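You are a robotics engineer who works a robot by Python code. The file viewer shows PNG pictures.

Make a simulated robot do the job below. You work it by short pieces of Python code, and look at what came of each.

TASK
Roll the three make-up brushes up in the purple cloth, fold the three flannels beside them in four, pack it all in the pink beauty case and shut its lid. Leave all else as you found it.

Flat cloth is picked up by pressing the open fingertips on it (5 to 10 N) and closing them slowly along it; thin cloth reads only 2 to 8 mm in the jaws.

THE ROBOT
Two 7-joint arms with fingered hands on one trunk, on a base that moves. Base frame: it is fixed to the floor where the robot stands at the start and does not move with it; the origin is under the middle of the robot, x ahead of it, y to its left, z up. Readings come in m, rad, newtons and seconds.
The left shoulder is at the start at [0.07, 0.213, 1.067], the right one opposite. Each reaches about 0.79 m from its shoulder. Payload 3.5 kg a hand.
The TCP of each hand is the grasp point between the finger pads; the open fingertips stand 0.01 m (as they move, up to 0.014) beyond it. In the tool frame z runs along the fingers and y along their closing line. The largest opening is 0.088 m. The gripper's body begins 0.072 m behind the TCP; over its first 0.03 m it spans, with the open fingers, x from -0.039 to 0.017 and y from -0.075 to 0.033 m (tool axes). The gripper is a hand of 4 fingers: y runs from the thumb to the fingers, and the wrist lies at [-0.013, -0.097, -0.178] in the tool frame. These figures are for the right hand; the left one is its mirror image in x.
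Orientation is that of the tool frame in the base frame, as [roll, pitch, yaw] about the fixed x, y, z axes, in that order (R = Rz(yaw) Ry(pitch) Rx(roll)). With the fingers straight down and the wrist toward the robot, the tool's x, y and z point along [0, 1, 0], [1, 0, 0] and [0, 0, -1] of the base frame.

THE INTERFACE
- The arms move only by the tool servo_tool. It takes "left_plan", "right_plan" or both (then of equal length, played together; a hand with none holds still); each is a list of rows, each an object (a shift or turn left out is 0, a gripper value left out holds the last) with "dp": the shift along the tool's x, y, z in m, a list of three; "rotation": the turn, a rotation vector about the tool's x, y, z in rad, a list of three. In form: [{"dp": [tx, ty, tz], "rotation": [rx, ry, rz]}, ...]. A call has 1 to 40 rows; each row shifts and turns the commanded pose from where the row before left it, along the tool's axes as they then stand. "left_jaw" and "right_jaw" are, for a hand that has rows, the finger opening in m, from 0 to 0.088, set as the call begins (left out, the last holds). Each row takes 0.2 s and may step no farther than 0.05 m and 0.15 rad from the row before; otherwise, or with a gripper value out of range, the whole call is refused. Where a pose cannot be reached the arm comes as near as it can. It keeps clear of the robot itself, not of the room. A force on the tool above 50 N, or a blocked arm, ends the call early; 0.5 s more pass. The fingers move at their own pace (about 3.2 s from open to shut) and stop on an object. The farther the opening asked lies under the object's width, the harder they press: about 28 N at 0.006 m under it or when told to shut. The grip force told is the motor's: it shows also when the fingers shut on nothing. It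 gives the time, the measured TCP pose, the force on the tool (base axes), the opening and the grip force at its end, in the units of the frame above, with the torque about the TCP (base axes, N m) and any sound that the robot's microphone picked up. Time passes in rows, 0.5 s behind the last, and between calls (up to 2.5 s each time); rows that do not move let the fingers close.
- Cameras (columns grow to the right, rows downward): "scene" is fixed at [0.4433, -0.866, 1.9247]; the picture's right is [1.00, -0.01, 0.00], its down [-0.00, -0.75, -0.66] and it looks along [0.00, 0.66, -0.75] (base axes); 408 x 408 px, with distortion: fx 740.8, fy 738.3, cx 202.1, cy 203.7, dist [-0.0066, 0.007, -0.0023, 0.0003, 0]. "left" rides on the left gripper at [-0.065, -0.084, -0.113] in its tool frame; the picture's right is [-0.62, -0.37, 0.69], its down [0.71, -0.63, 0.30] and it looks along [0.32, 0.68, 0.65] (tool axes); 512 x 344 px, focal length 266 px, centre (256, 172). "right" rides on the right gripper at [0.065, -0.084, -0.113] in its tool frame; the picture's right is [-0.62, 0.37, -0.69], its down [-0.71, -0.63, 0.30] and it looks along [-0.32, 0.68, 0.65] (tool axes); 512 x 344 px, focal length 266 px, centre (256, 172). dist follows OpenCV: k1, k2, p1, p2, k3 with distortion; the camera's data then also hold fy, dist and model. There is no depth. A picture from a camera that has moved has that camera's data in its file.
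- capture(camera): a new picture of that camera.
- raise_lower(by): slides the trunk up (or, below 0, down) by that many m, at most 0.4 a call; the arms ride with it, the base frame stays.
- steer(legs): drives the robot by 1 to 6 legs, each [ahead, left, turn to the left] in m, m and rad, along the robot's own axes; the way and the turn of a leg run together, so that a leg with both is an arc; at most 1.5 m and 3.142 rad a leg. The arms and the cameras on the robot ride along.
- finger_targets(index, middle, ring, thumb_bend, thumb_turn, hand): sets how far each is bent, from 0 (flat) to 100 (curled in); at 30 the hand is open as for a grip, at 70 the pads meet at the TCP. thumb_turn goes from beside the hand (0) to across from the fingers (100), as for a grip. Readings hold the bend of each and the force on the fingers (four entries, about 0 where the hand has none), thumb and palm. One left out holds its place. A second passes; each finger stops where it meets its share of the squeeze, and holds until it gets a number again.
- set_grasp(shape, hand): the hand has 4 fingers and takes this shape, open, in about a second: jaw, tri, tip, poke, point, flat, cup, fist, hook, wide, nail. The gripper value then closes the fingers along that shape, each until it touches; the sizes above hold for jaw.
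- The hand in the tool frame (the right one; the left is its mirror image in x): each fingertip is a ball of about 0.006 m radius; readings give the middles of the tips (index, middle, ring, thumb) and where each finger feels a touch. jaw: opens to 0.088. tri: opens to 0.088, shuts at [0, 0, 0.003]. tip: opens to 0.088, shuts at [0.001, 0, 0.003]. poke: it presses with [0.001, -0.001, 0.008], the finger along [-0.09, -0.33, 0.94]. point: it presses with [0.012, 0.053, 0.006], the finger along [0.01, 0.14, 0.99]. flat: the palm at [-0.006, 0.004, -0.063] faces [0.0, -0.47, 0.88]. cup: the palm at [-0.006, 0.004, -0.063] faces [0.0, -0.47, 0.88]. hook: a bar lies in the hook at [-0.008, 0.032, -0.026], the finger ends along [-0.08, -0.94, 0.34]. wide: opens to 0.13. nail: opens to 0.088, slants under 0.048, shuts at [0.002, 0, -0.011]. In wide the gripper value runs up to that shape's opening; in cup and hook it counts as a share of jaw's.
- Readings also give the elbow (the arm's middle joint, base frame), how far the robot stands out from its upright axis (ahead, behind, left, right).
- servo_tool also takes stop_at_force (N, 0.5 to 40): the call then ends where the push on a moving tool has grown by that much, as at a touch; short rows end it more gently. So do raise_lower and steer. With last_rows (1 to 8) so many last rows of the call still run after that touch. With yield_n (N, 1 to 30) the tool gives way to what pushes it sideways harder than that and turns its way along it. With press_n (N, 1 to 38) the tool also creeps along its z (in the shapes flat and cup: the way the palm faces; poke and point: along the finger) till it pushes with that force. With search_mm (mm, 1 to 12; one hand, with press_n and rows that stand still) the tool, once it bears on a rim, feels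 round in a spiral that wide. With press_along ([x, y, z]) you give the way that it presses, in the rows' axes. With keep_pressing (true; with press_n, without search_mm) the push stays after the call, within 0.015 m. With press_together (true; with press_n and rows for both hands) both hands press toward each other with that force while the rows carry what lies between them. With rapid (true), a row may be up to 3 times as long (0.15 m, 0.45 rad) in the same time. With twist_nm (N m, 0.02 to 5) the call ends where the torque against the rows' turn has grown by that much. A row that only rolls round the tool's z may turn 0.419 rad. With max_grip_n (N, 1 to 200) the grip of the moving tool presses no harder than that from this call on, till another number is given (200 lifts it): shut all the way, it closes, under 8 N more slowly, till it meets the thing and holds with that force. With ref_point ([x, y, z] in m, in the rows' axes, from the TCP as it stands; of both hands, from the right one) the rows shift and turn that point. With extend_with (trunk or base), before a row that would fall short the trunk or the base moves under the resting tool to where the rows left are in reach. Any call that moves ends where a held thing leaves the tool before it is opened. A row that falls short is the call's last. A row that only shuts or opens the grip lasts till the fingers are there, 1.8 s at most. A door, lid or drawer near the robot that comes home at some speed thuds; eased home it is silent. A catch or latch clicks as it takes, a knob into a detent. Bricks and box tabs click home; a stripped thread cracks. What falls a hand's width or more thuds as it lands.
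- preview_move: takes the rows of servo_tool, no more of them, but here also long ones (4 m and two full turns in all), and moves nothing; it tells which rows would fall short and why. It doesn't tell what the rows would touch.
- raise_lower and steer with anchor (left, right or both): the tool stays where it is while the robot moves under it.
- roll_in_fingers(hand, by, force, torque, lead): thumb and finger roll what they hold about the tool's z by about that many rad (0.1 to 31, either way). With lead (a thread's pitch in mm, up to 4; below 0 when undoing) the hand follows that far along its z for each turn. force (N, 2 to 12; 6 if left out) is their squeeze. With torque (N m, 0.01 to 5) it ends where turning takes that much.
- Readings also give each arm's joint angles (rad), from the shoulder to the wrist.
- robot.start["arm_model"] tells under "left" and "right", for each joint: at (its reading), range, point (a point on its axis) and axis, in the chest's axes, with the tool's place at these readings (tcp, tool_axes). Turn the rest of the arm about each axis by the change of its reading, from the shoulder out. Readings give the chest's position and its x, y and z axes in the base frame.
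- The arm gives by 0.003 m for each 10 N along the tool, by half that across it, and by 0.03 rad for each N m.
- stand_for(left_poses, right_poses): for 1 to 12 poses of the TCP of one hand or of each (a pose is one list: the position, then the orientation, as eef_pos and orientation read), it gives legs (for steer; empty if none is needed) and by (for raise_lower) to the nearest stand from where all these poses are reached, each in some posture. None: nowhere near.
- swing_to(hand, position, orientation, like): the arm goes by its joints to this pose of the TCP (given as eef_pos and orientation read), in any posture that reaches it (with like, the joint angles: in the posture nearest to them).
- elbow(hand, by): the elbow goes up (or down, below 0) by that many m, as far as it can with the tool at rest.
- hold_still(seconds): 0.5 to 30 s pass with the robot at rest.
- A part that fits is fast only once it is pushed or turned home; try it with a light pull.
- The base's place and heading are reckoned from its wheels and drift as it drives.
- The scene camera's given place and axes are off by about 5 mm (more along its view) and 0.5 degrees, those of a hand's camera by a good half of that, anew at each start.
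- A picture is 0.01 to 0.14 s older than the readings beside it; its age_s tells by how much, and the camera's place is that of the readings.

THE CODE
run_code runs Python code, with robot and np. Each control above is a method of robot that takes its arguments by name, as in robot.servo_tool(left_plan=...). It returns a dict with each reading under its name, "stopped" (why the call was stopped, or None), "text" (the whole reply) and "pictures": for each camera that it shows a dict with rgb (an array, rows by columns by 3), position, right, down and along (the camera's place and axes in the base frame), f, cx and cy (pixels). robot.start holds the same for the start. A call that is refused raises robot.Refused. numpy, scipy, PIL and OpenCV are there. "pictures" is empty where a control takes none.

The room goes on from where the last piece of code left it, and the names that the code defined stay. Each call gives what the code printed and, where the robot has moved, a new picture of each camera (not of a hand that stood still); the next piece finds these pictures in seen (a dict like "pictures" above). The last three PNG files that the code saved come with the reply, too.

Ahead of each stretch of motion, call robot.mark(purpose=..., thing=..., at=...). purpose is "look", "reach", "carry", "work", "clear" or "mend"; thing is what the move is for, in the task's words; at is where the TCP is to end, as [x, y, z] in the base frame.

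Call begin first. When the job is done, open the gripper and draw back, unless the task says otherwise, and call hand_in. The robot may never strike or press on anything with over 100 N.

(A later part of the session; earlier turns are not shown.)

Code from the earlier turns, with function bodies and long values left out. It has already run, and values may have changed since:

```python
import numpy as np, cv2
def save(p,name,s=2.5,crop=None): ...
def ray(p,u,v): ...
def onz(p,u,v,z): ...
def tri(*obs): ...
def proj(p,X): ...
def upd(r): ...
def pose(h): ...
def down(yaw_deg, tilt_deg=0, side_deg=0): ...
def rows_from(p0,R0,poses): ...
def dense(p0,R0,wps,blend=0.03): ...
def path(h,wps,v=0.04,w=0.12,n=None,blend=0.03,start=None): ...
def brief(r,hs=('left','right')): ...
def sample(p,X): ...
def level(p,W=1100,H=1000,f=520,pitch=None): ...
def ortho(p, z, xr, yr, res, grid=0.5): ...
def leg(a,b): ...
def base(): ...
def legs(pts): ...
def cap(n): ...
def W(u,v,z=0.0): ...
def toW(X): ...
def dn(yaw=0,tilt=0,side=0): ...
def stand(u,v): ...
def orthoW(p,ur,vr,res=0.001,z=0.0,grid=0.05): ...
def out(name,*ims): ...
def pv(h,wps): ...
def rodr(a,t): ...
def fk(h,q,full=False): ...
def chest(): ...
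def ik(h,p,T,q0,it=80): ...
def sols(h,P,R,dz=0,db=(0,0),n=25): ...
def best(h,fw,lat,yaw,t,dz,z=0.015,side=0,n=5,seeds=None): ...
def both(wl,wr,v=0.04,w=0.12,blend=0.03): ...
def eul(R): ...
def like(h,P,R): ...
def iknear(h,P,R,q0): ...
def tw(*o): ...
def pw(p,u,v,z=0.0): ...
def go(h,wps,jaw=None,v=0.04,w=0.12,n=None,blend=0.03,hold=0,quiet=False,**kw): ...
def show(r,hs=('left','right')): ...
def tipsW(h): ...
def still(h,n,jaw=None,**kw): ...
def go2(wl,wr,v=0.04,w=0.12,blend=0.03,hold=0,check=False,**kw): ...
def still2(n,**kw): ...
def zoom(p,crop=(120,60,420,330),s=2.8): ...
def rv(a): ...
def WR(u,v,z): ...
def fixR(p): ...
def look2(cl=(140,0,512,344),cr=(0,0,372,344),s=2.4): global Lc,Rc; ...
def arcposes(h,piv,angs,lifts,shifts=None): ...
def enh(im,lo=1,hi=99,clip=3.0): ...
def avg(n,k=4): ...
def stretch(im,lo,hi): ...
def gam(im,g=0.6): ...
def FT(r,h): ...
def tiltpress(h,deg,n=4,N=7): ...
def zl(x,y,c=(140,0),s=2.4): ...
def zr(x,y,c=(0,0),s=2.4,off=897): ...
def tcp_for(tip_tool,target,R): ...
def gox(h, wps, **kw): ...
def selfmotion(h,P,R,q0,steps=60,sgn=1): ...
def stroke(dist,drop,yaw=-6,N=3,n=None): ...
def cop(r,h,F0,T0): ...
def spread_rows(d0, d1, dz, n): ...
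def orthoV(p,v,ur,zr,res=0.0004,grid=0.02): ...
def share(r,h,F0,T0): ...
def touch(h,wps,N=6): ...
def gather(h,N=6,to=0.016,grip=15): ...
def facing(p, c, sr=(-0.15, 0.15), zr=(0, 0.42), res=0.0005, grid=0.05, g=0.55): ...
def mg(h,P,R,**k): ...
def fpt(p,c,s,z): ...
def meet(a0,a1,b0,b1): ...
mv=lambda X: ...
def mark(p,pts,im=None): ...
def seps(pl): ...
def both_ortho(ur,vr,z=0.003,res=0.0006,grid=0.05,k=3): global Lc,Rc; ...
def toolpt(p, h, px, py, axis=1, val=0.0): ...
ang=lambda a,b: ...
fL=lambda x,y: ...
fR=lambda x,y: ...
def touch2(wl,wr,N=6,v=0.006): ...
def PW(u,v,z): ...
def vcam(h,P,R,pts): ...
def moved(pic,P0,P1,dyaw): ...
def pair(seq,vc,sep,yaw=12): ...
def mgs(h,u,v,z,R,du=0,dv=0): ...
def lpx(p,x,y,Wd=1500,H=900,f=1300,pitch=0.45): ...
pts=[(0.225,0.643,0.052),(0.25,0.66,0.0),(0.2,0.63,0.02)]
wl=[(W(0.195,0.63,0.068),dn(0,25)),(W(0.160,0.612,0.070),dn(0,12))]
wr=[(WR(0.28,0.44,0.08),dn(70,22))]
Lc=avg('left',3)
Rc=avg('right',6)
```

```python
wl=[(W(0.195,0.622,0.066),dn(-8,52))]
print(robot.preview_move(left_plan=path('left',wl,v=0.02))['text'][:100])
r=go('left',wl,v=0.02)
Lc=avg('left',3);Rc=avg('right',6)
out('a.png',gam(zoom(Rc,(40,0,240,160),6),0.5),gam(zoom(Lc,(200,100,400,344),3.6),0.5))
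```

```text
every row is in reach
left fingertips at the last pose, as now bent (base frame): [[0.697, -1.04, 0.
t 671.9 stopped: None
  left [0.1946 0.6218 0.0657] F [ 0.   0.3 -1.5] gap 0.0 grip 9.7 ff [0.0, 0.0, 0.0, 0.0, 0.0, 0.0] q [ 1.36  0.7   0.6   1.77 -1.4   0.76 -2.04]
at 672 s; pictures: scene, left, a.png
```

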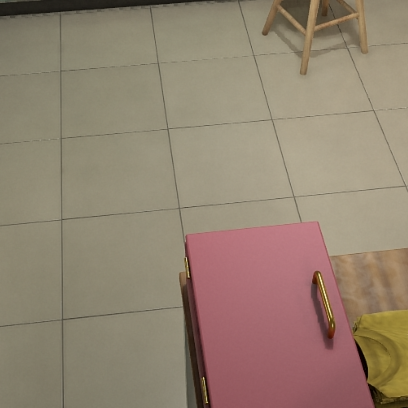

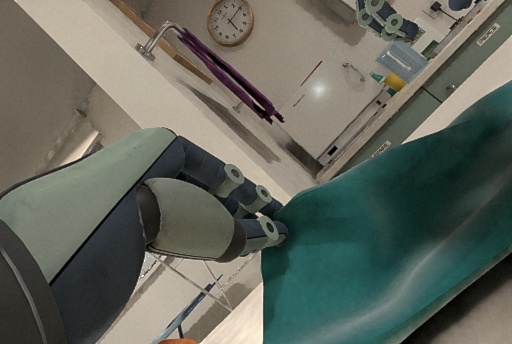

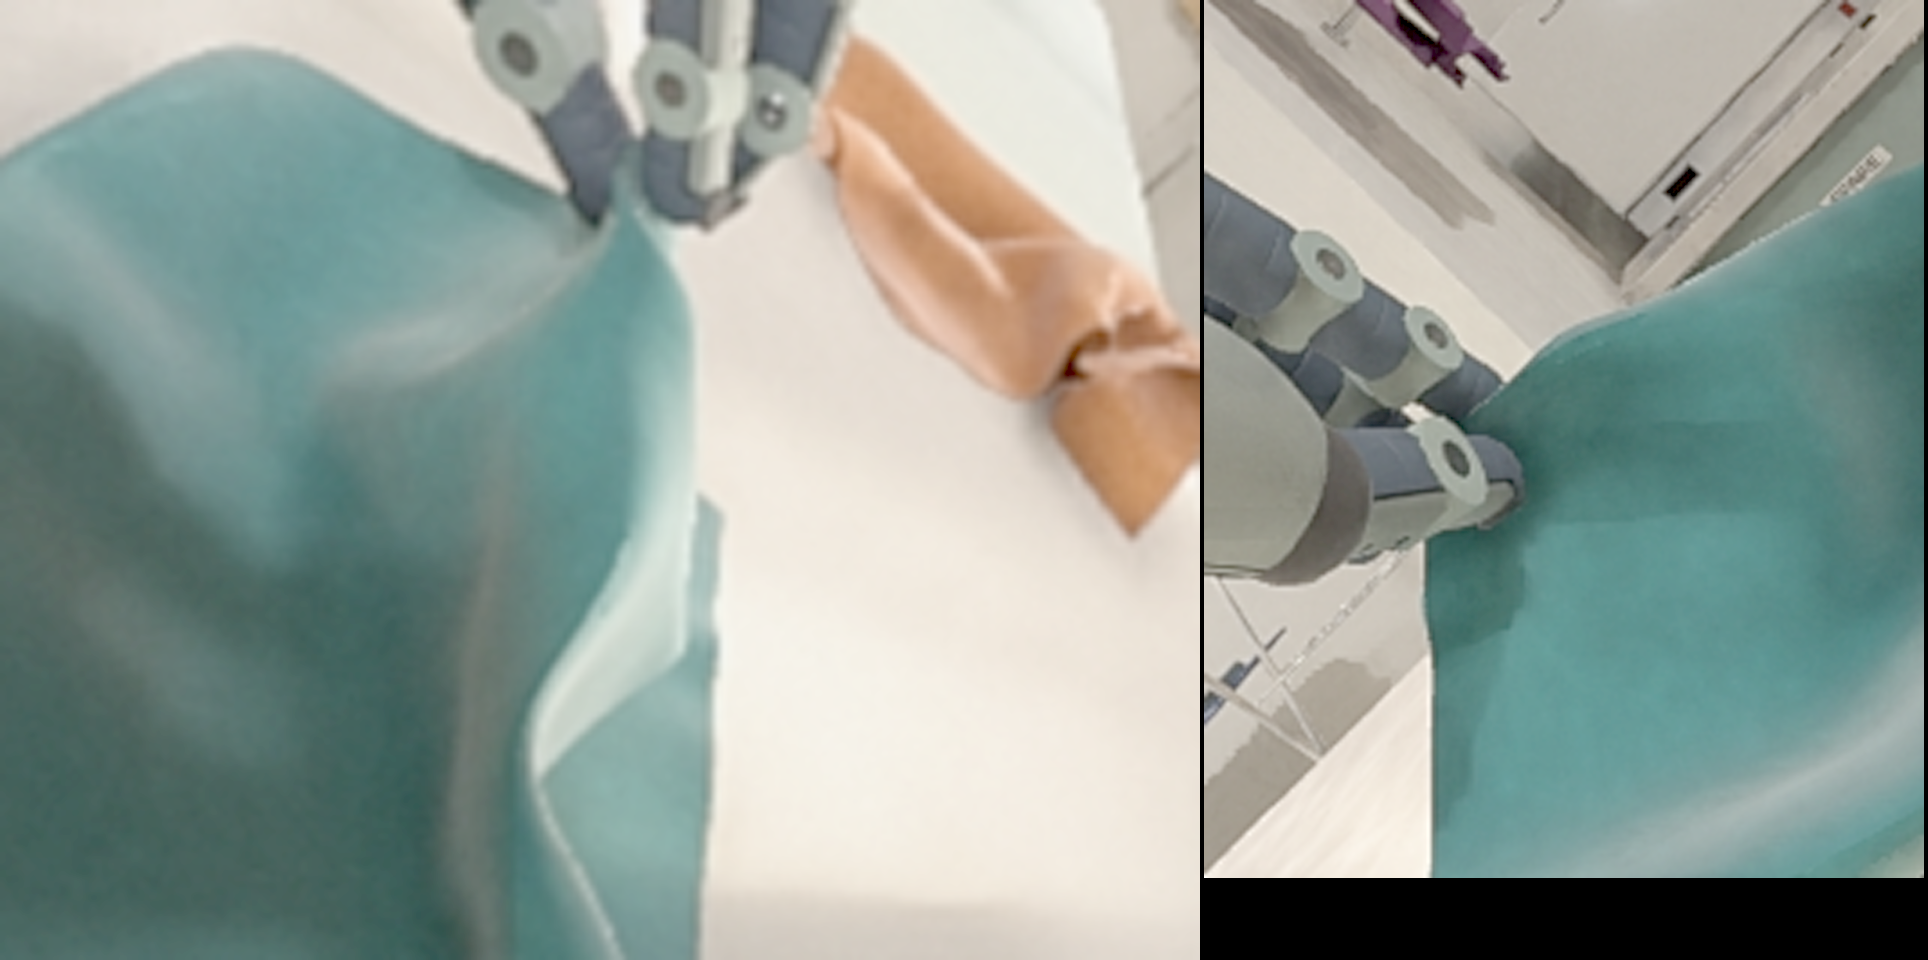

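```python
for z in (0.003,0.012,0.02,0.03,0.04):
    p=pw(Rc,153.7,108.7,z);print(p.round(3),np.linalg.norm(p-toW(pose('left')[0])).round(3))
print('edge root',[pw(Rc,130,129.7,z).round(3) for z in (0.03,0.04)],'bottom corner',pw(Rc,160.3,85.5,0.002),'top right',pw(Rc,170,328,0.004))
```

```text
[0.251 0.615 0.003] 0.085
[0.247 0.6   0.012] 0.078
[0.243 0.585 0.02 ] 0.076
[0.238 0.568 0.03 ] 0.078
[0.233 0.55  0.04 ] 0.085
edge root [array([0.225, 0.522, 0.03 ]), array([0.221, 0.508, 0.04 ])] bottom corner [0.2521 0.6728 0.002 ] top right [0.2964 0.4081 0.004 ]
at 672 s; pictures: none, as the robot has not moved
```

```python
wl=[(W(0.208,0.636,0.052),dn(4,46)),(W(0.197,0.647,0.022),dn(12,32))]
print(robot.preview_move(left_plan=path('left',wl,v=0.012))['text'][:100])
r=go('left',wl,v=0.012,blend=0.01)
Lc=avg('left',3);Rc=avg('right',6)
out('a.png',gam(zoom(Rc,(40,0,240,160),6),0.5),gam(zoom(Lc,(200,100,400,344),3.6),0.5))
```

```text
every row is in reach
left fingertips at the last pose, as now bent (base frame): [[0.696, -1.068, 0
t 673.8 stopped: None
  left [0.1971 0.6474 0.0219] F [-0.3 -0.3 -0.7] gap 0.0 grip 9.5 ff [0.1, 0.1, 0.1, 0.0, 0.0, 0.0] q [ 1.29  0.8   1.02  1.85 -0.66  1.21 -1.69]
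at 674 s; pictures: scene, left, a.png
```

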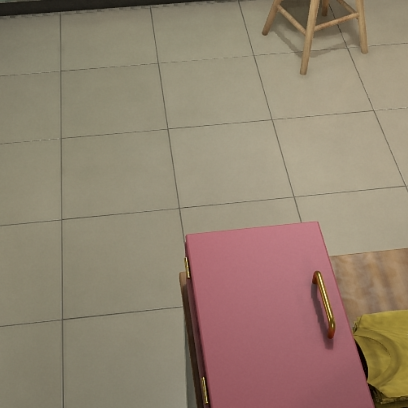

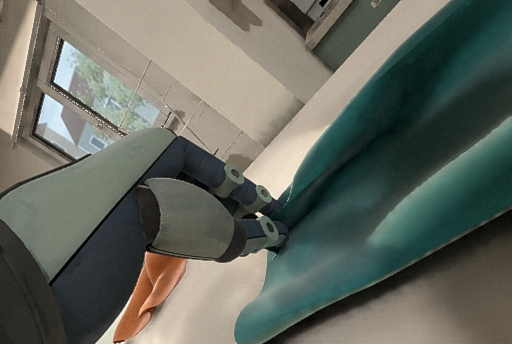

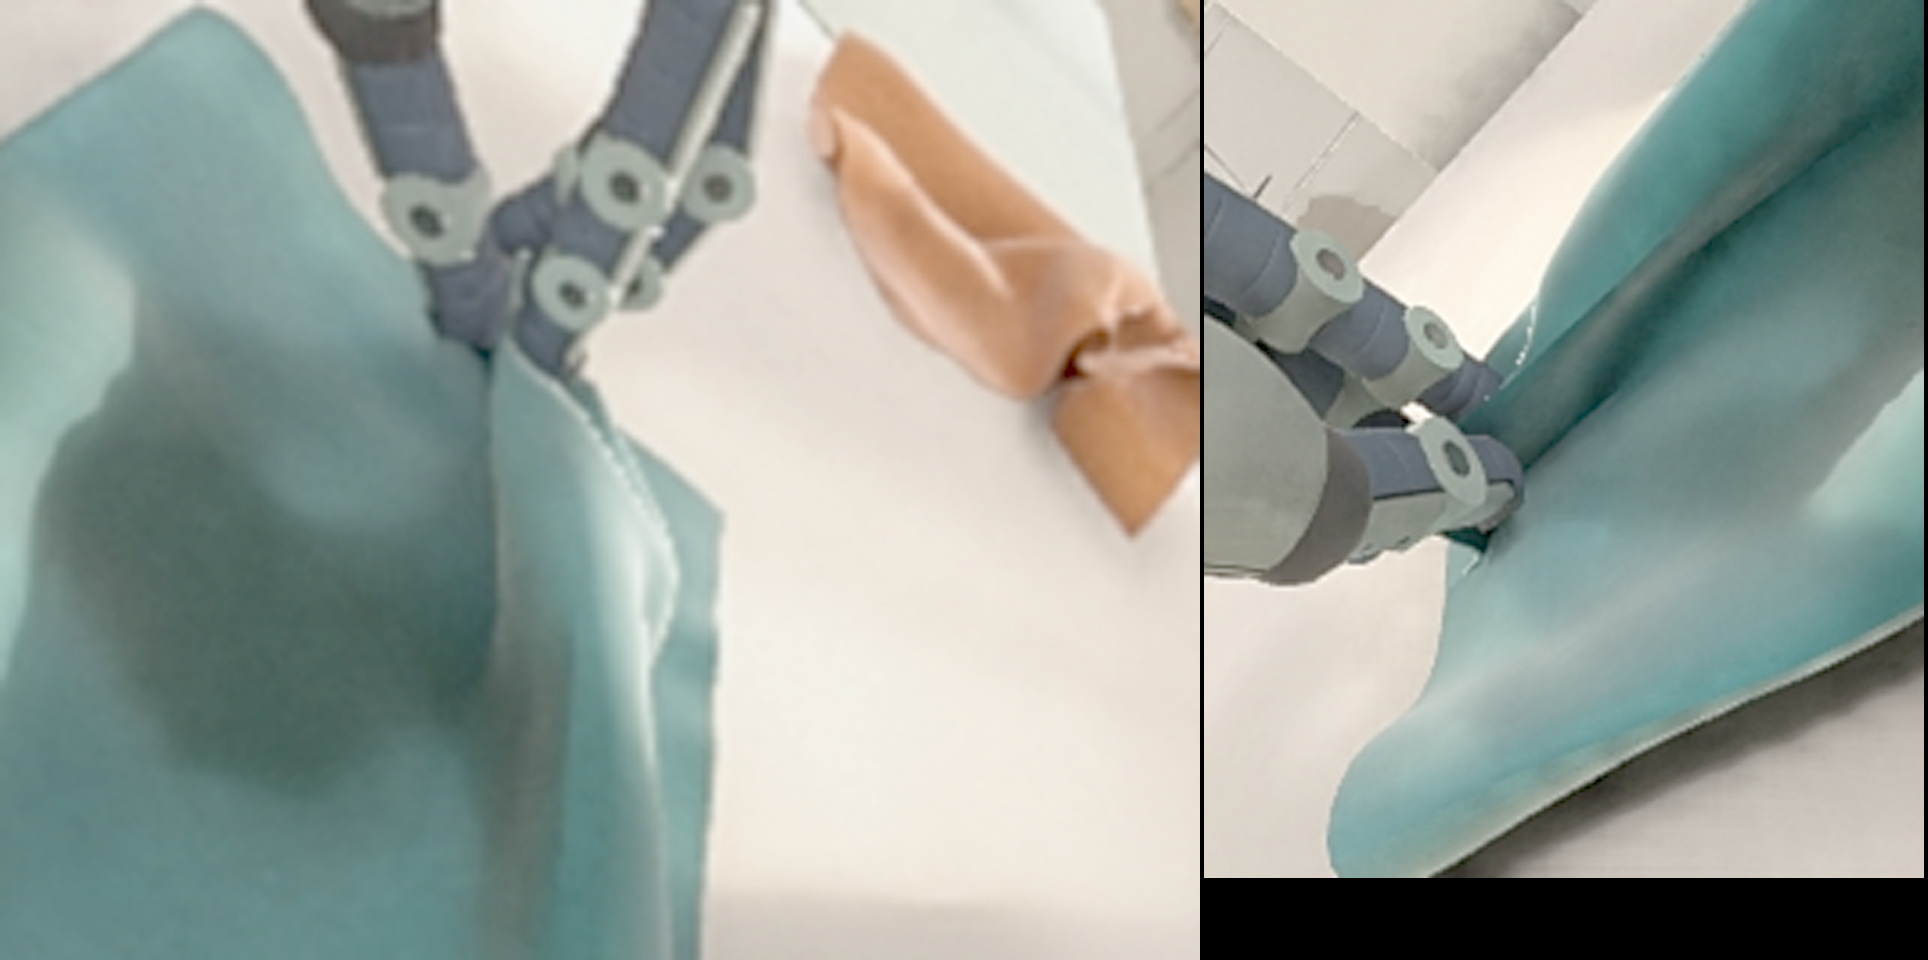

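```python
wl=[(W(0.220,0.649,0.050),dn(5,44)),(W(0.256,0.652,0.046),dn(0,47)),(W(0.256,0.652,0.030),dn(0,42)),(W(0.230,0.651,0.017),dn(0,32))]
print(robot.preview_move(left_plan=path('left',wl,v=0.012,blend=0.008))['text'][:100])
r=go('left',wl,v=0.012,blend=0.008)
Lc=avg('left',3);Rc=avg('right',6)
out('a.png',gam(zoom(Rc,(40,0,240,160),6),0.5),gam(zoom(Lc,(200,100,400,344),3.6),0.5))
```

```text
every row is in reach
left fingertips at the last pose, as now bent (base frame): [[0.665, -1.074, 0
t 676.3 stopped: None
  left [0.2296 0.6509 0.0172] F [-0.  -0.1 -0.1] gap 0.0 grip 9.9 ff [0.0, 0.0, 0.0, 0.0, 0.0, 0.1] q [ 1.42  0.82  0.91  1.74 -0.44  0.88 -1.47]
at 676 s; pictures: scene, left, a.png
```

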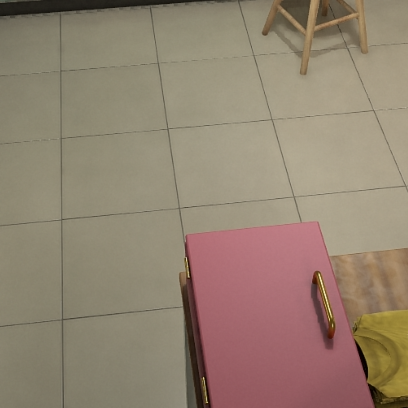

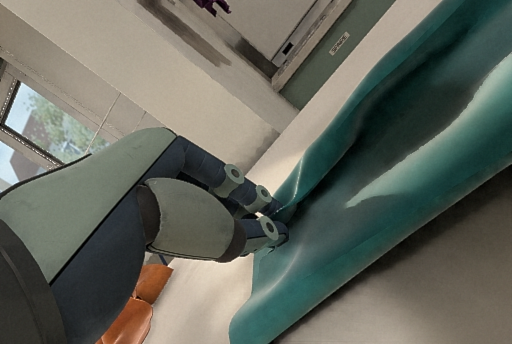

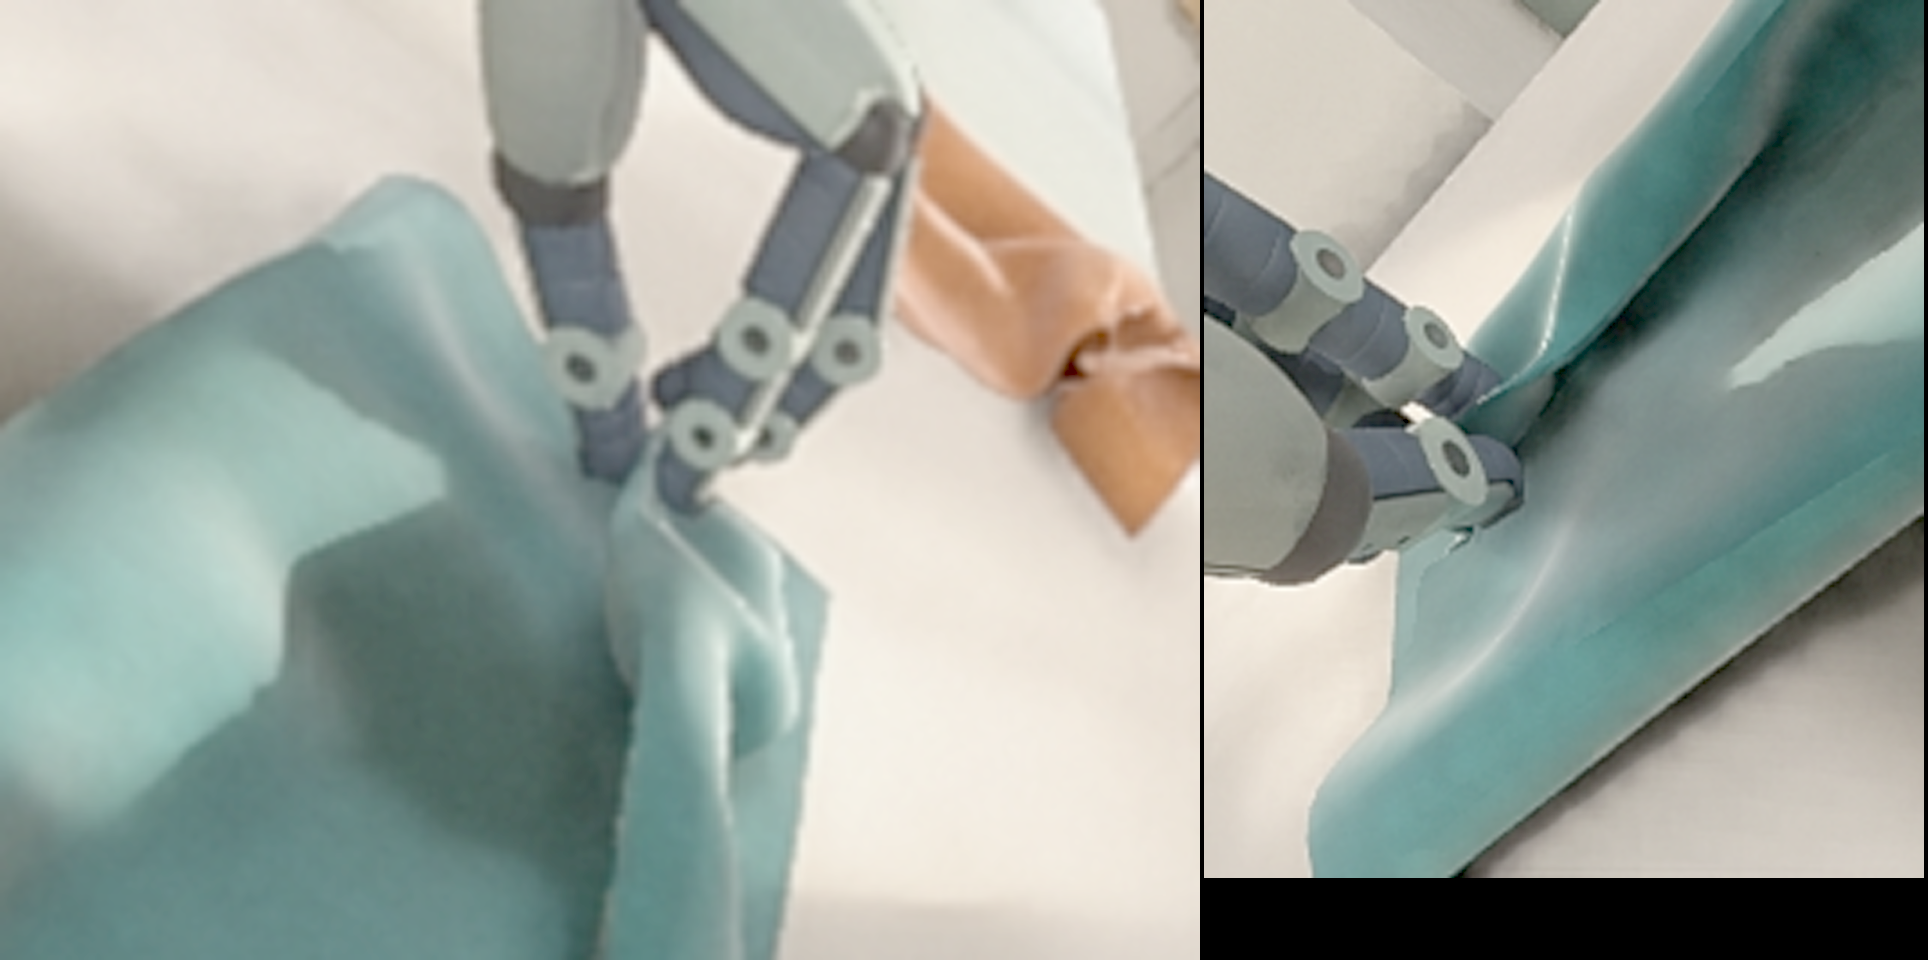

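```python
r=still('left',4,jaw=0.026)
wl=[(W(0.228,0.662,0.045),dn(-8,28)),(W(0.225,0.69,0.05),dn(-45,28)),(W(0.228,0.70,0.040),dn(-68,30))]
print(robot.preview_move(left_plan=path('left',wl,v=0.02))['text'][:100])
r=gox('left',wl,v=0.02,w=0.13,blend=0.01,jaw=0.045)
Lc=avg('left',6);Rc=avg('right',6)
out('a.png',gam(level(Lc,1500,900,1300,0.45),0.5))
out('b.png',gam(zoom(Rc,(0,0,240,344),3.2),0.5),gam(orthoW(Rc,(0.12,0.34),(0.38,0.72),0.0004,0.005)))
```

```text
t 678.2 stopped: None
  left [0.23   0.6505 0.0195] F [1.  0.1 4.3] gap 0.0254 grip 0.0 ff [0.1, 0.0, 0.0, 0.0, 0.1, 0.0] q [ 1.43  0.82  0.92  1.74 -0.42  0.88 -1.45]
every row is in reach
left fingertips at the last pose, as now bent (base frame): [[0.674, -1.11, 0.
t 681.4 stopped: None
  left [0.2278 0.7006 0.0371] F [-0.2  0.3 -1.1] gap 0.0464 grip 0.0 ff [0.0, 0.0, 0.1, 0.1, 0.0, 0.0] q [ 1.33  0.75  1.03  0.75 -0.44 -1.06 -1.57]
at 681 s; pictures: scene, left, a.png, b.png
```

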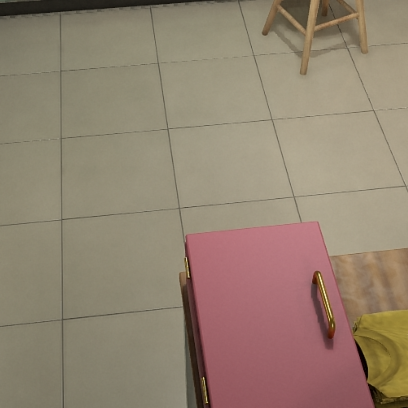

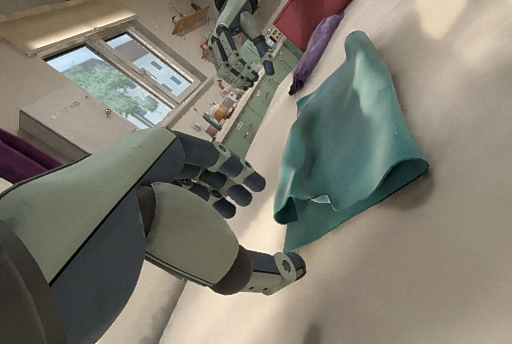

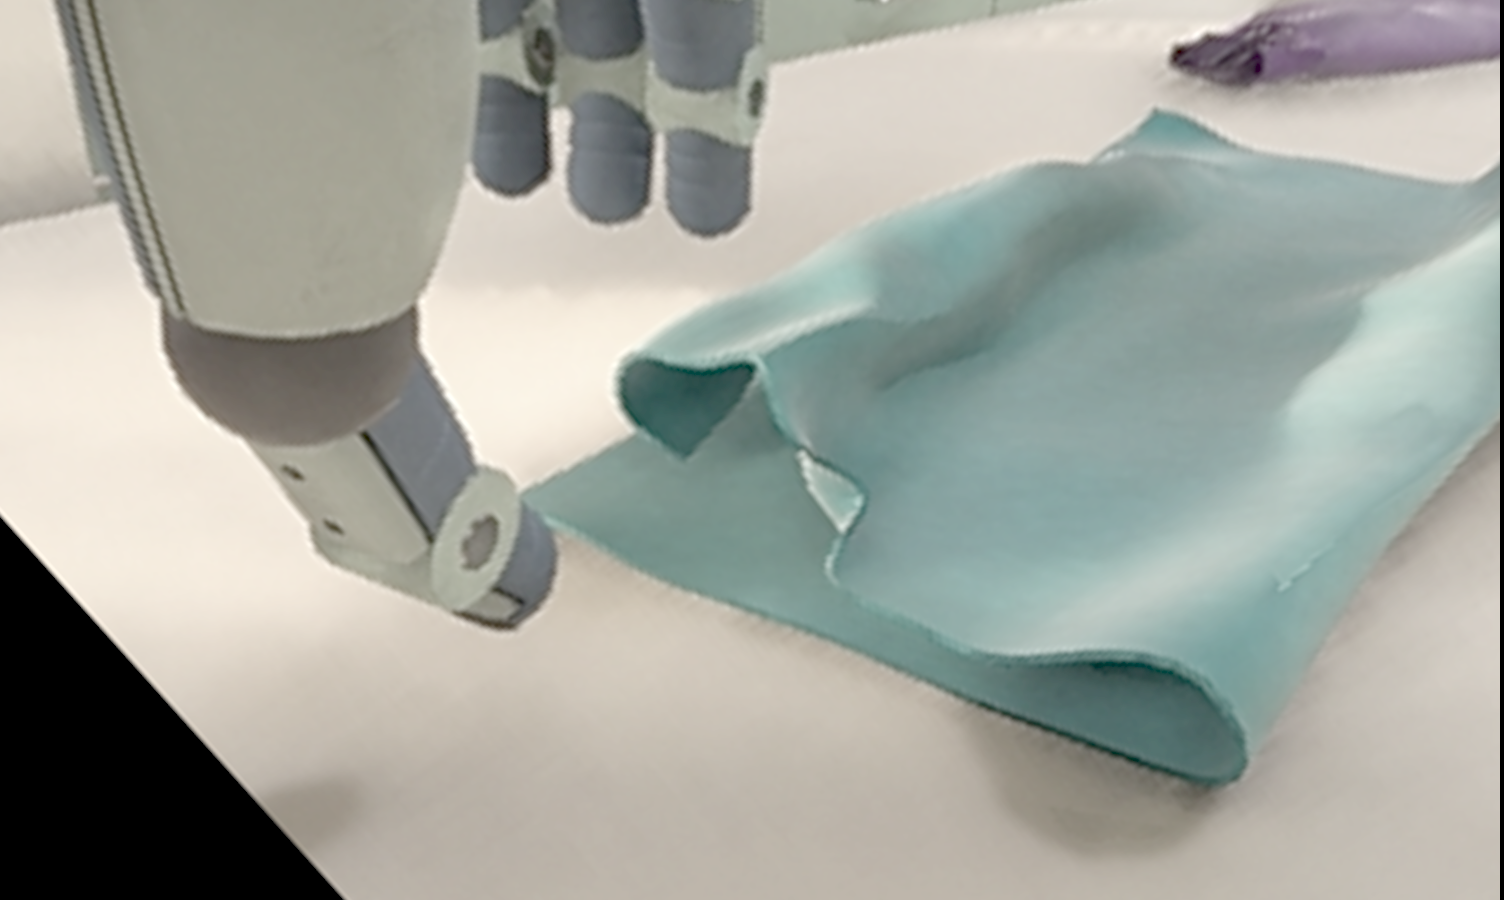

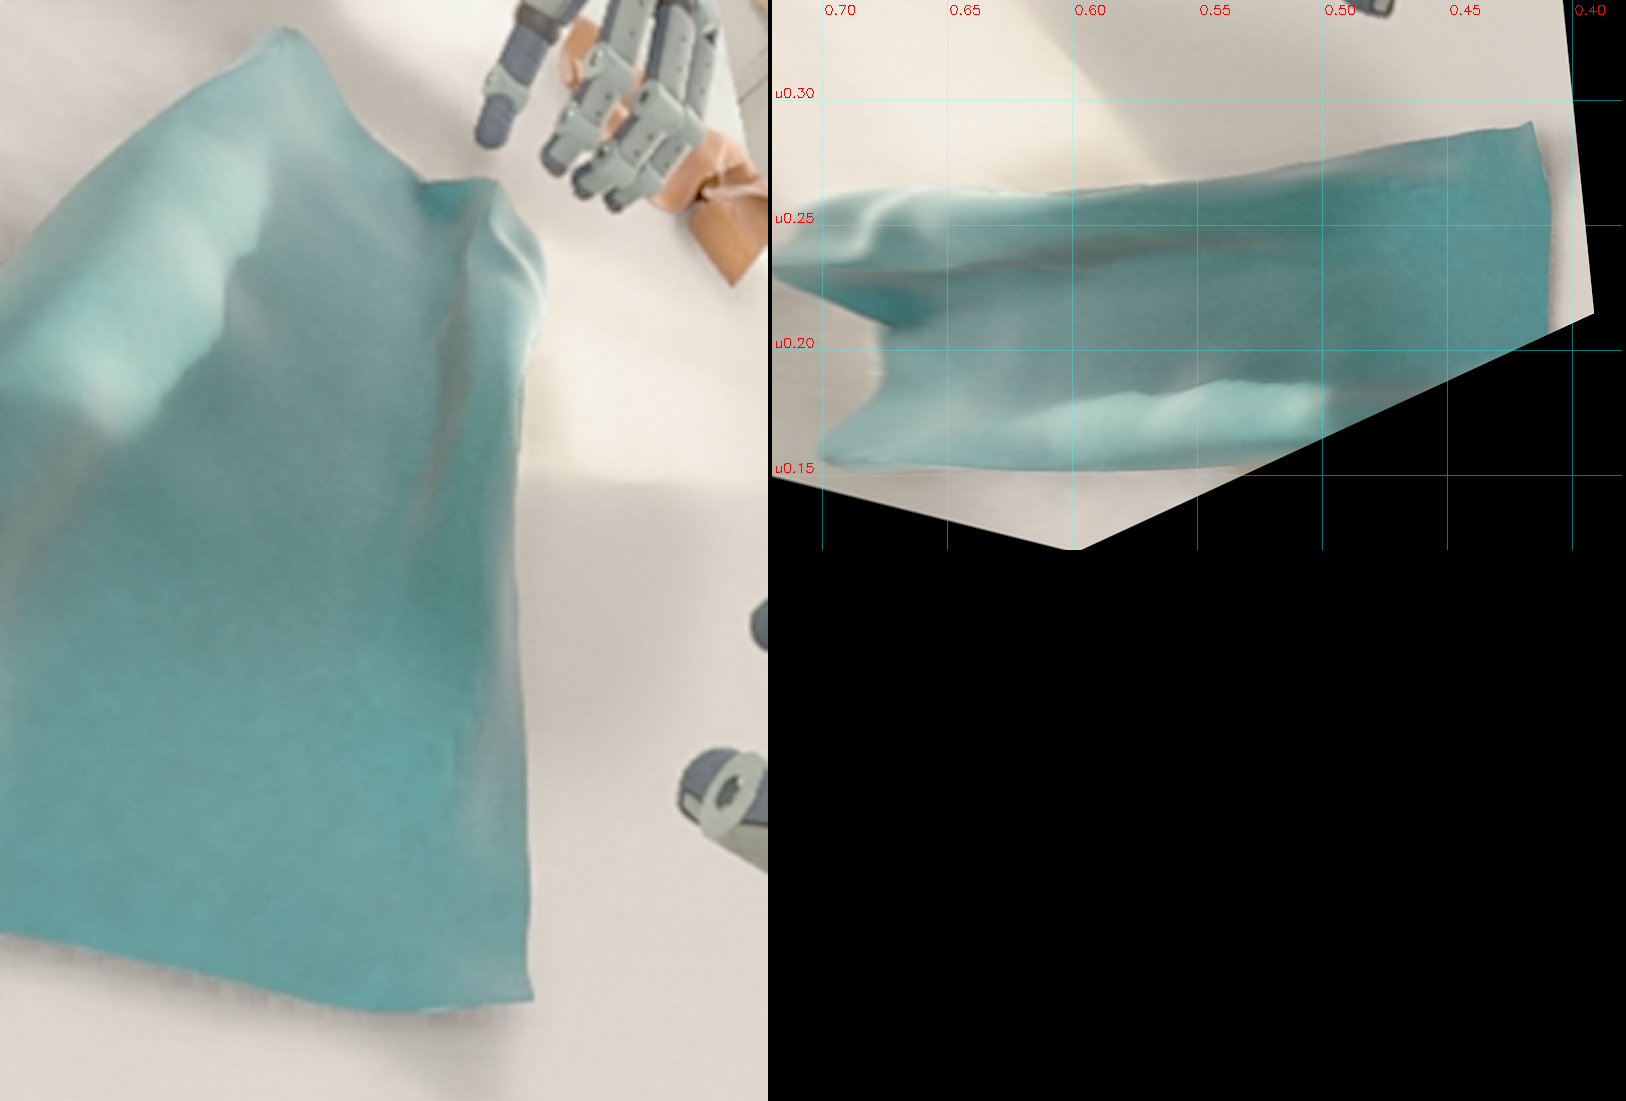

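```python
for n,x,y,z in (('tip',685,458,0.003),('bottom corner',520,497,0.001),('valley a',835,580,0.004),('valley b',980,650,0.004),('bottom edge',860,655,0.001),('loop',1235,780,0.002),('top right',1157,108,0.006)):
    print(n,pw(Lc,*lpx(Lc,x,y),z).round(4))
print([pw(Rc,x/3.2,y/3.2,0.004).round(3) for x,y in ((533,1000),(380,1013),(0,933))])
for p,R in (((0.2,0.648,0.01),dn(-84,0)),((0.215,0.54,0.115),dn(-84,-8)),((0.228,0.44,0.03),dn(-84,-15)),((0.228,0.44,0.03),dn(-75,-15)),((0.228,0.44,0.03),dn(-84,0))): print(mgs('left',*p,R))
```

```text
tip [0.2472 0.666  0.003 ]
bottom corner [0.2596 0.6891 0.001 ]
valley a [0.2063 0.6807 0.004 ]
valley b [0.1836 0.6819 0.004 ]
bottom edge [0.1963 0.6885 0.001 ]
loop [0.1522 0.6821 0.002 ]
top right [0.3081 0.3731 0.006 ]
[array([0.293, 0.417, 0.004]), array([0.262, 0.409, 0.004]), array([0.207, 0.41 , 0.004])]
(0.88, 1.04)
(0.67, 1.01)
(0.24, 0.67)
(0.28, 0.67)
(0.48, 0.78)
at 681 s; pictures: none, as the robot has not moved
```

```python
Rf=dn(-84,0.3)
robot.mark(purpose='reach',thing='teal flannel (left edge, both layers)',at=list(W(0.198,0.656,0.01)))
wl=[(W(0.21,0.68,0.05),dn(-76,15)),(W(0.197,0.657,0.035),Rf)]
wr=[(WR(0.19,0.27,0.11),dn(55,18))]
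print(vcam('right',*wr[0],[(0.2,0.66,0.0),(0.22,0.55,0.12),(0.23,0.41,0)]))
r=go2(wl,wr,v=0.025,check=True,left_jaw=0.042,blend=0.01)
Lc=avg('left',3)
out('a.png',gam(zoom(Lc,(150,60,450,344),3.3),0.5),gam(orthoW(Lc,(0.12,0.29),(0.58,0.72),0.0002,0.003,0.02)))
```

```text
([[146, 16], [224, 4], [176, 150]], array([0.06, 0.21, 0.18]))
t 684.4 stopped: None
  left [0.1965 0.6568 0.0349] F [-0.5 -0.  -0.9] gap 0.0418 grip 0.1 ff [0.1, 0.0, 0.0, 0.0, 0.0, 0.1] q [ 1.83  0.5   0.39  1.11 -0.21 -0.87 -1.66]
  right [0.1799 0.2689 0.1022] F [0.7 0.6 0.3] gap 0.0232 grip 0.1 ff [0.0, 0.1, 0.0, 0.0, 0.0, 0.1] q [ 1.12  0.97  2.03  1.67  0.76 -0.11 -1.94]
at 684 s; pictures: scene, right, left, a.png
```

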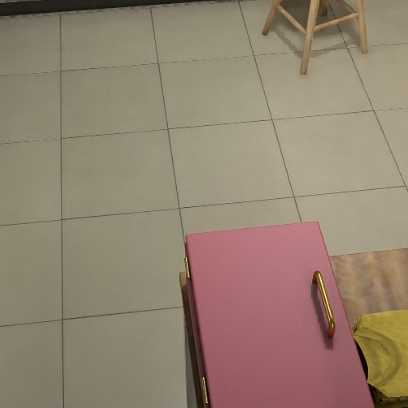

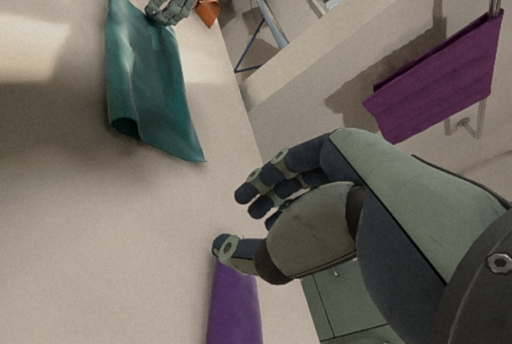

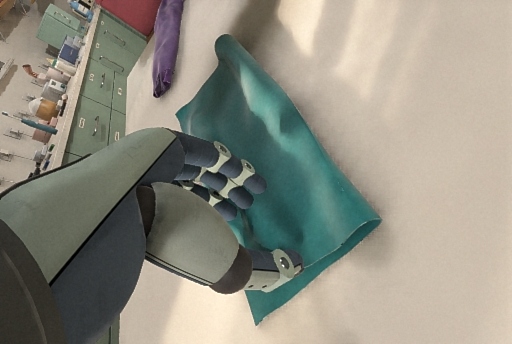

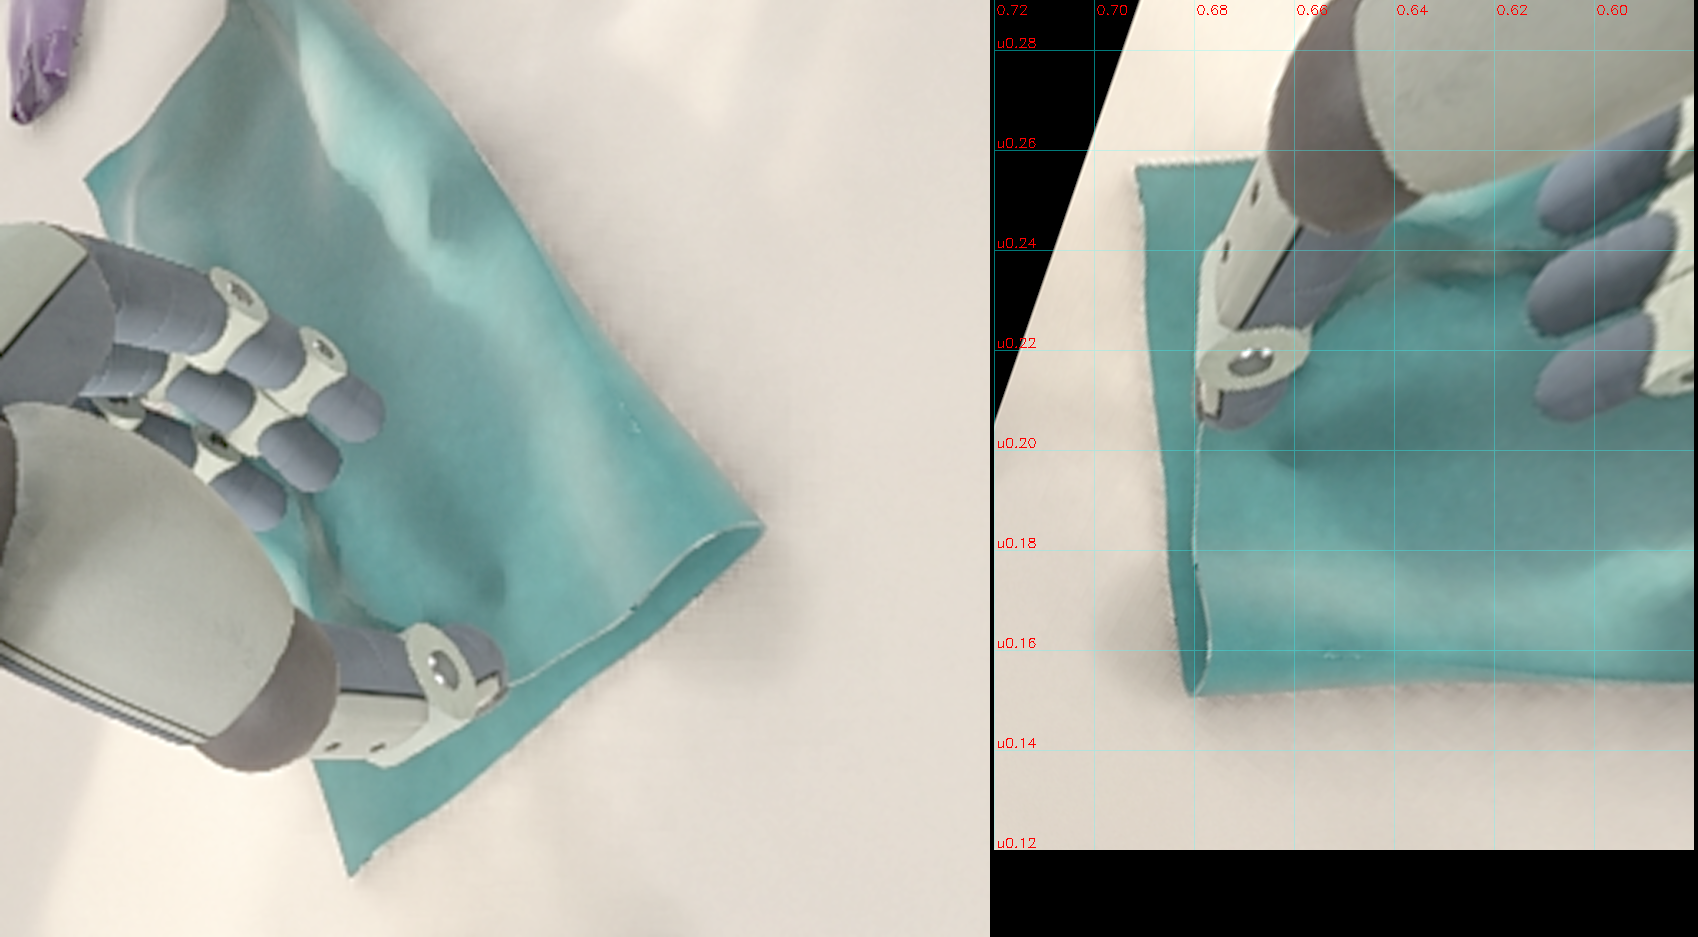

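```python
r=touch('left',[(W(0.202,0.6565,0.02),Rf),(W(0.202,0.6565,0.008),Rf)],N=7)
r=gather('left',N=7)
look2((150,100,430,344),(60,0,260,180),3.6)
```

```text
left finger share 0.76 [-0.5  0.3  8.4] z [0.0058 0.0061 0.0091 0.0054]
t 690.1 stopped: None
  left [0.2032 0.6542 0.0077] F [-1.  -2.4  7.9] gap 0.0132 grip 1.3 ff [0.0, 0.0, 0.1, 0.1, 0.0, 0.0] q [ 1.71  0.47  0.43  0.98 -0.24 -0.9  -1.66]
at 690 s; pictures: scene, left, a.png
```

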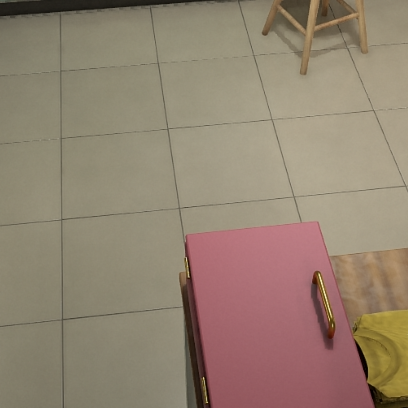

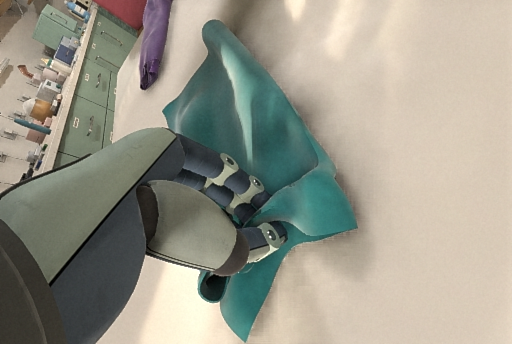

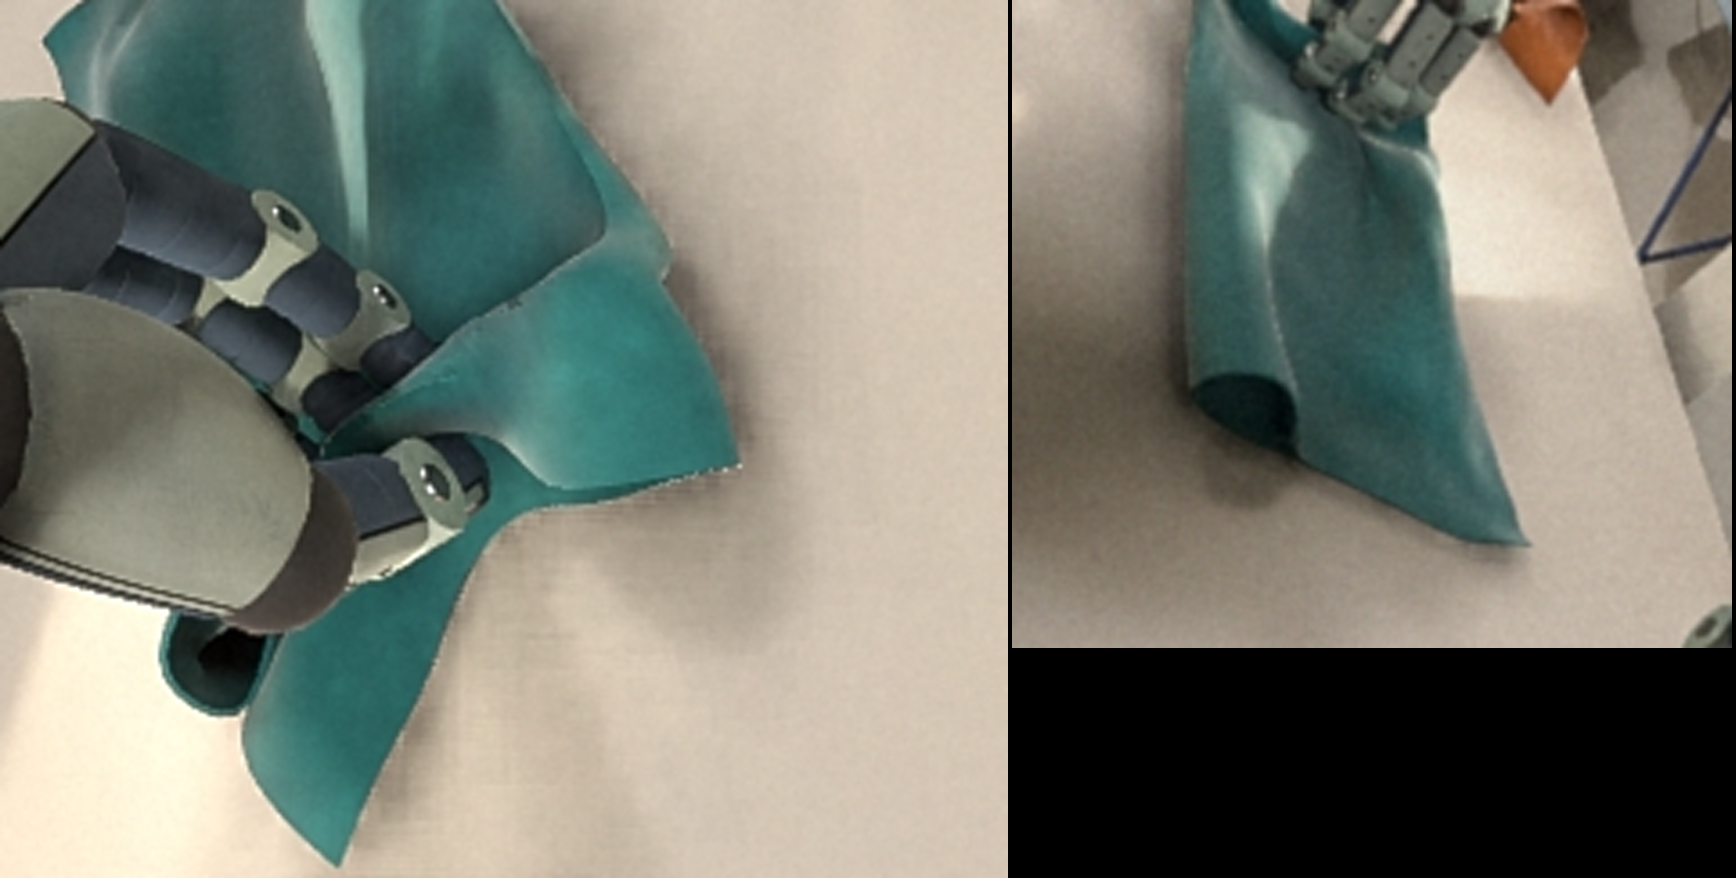

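```python
r=still('left',4,jaw=0,max_grip_n=10)
robot.mark(purpose='work',thing='teal flannel (second fold)',at=list(W(0.228,0.445,0.03)))
wl=[(W(0.204,0.648,0.035),dn(-84,0)),(W(0.209,0.612,0.080),dn(-84,-3)),(W(0.215,0.56,0.102),dn(-84,-6))]
r=go('left',wl,v=0.016,blend=0.02)
look2((150,0,480,344),(40,0,280,220),2.9)
```

```text
t 691.7 stopped: None
  left [0.2034 0.6547 0.0077] F [ 0.2 -0.5  7.6] gap 0.0105 grip 10.0 ff [0.0, 0.1, 0.0, 0.1, 0.0, 0.0] q [ 1.71  0.47  0.43  0.98 -0.24 -0.9  -1.66]
t 695.0 stopped: None
  left [0.2139 0.5612 0.0971] F [-0.5 -0.1 -0.8] gap 0.0057 grip 9.7 ff [0.0, 0.0, 0.0, 0.0, 0.1, 0.1] q [ 1.98  0.26  0.42  1.15 -0.09 -0.84 -1.47]
at 695 s; pictures: scene, left, a.png
```

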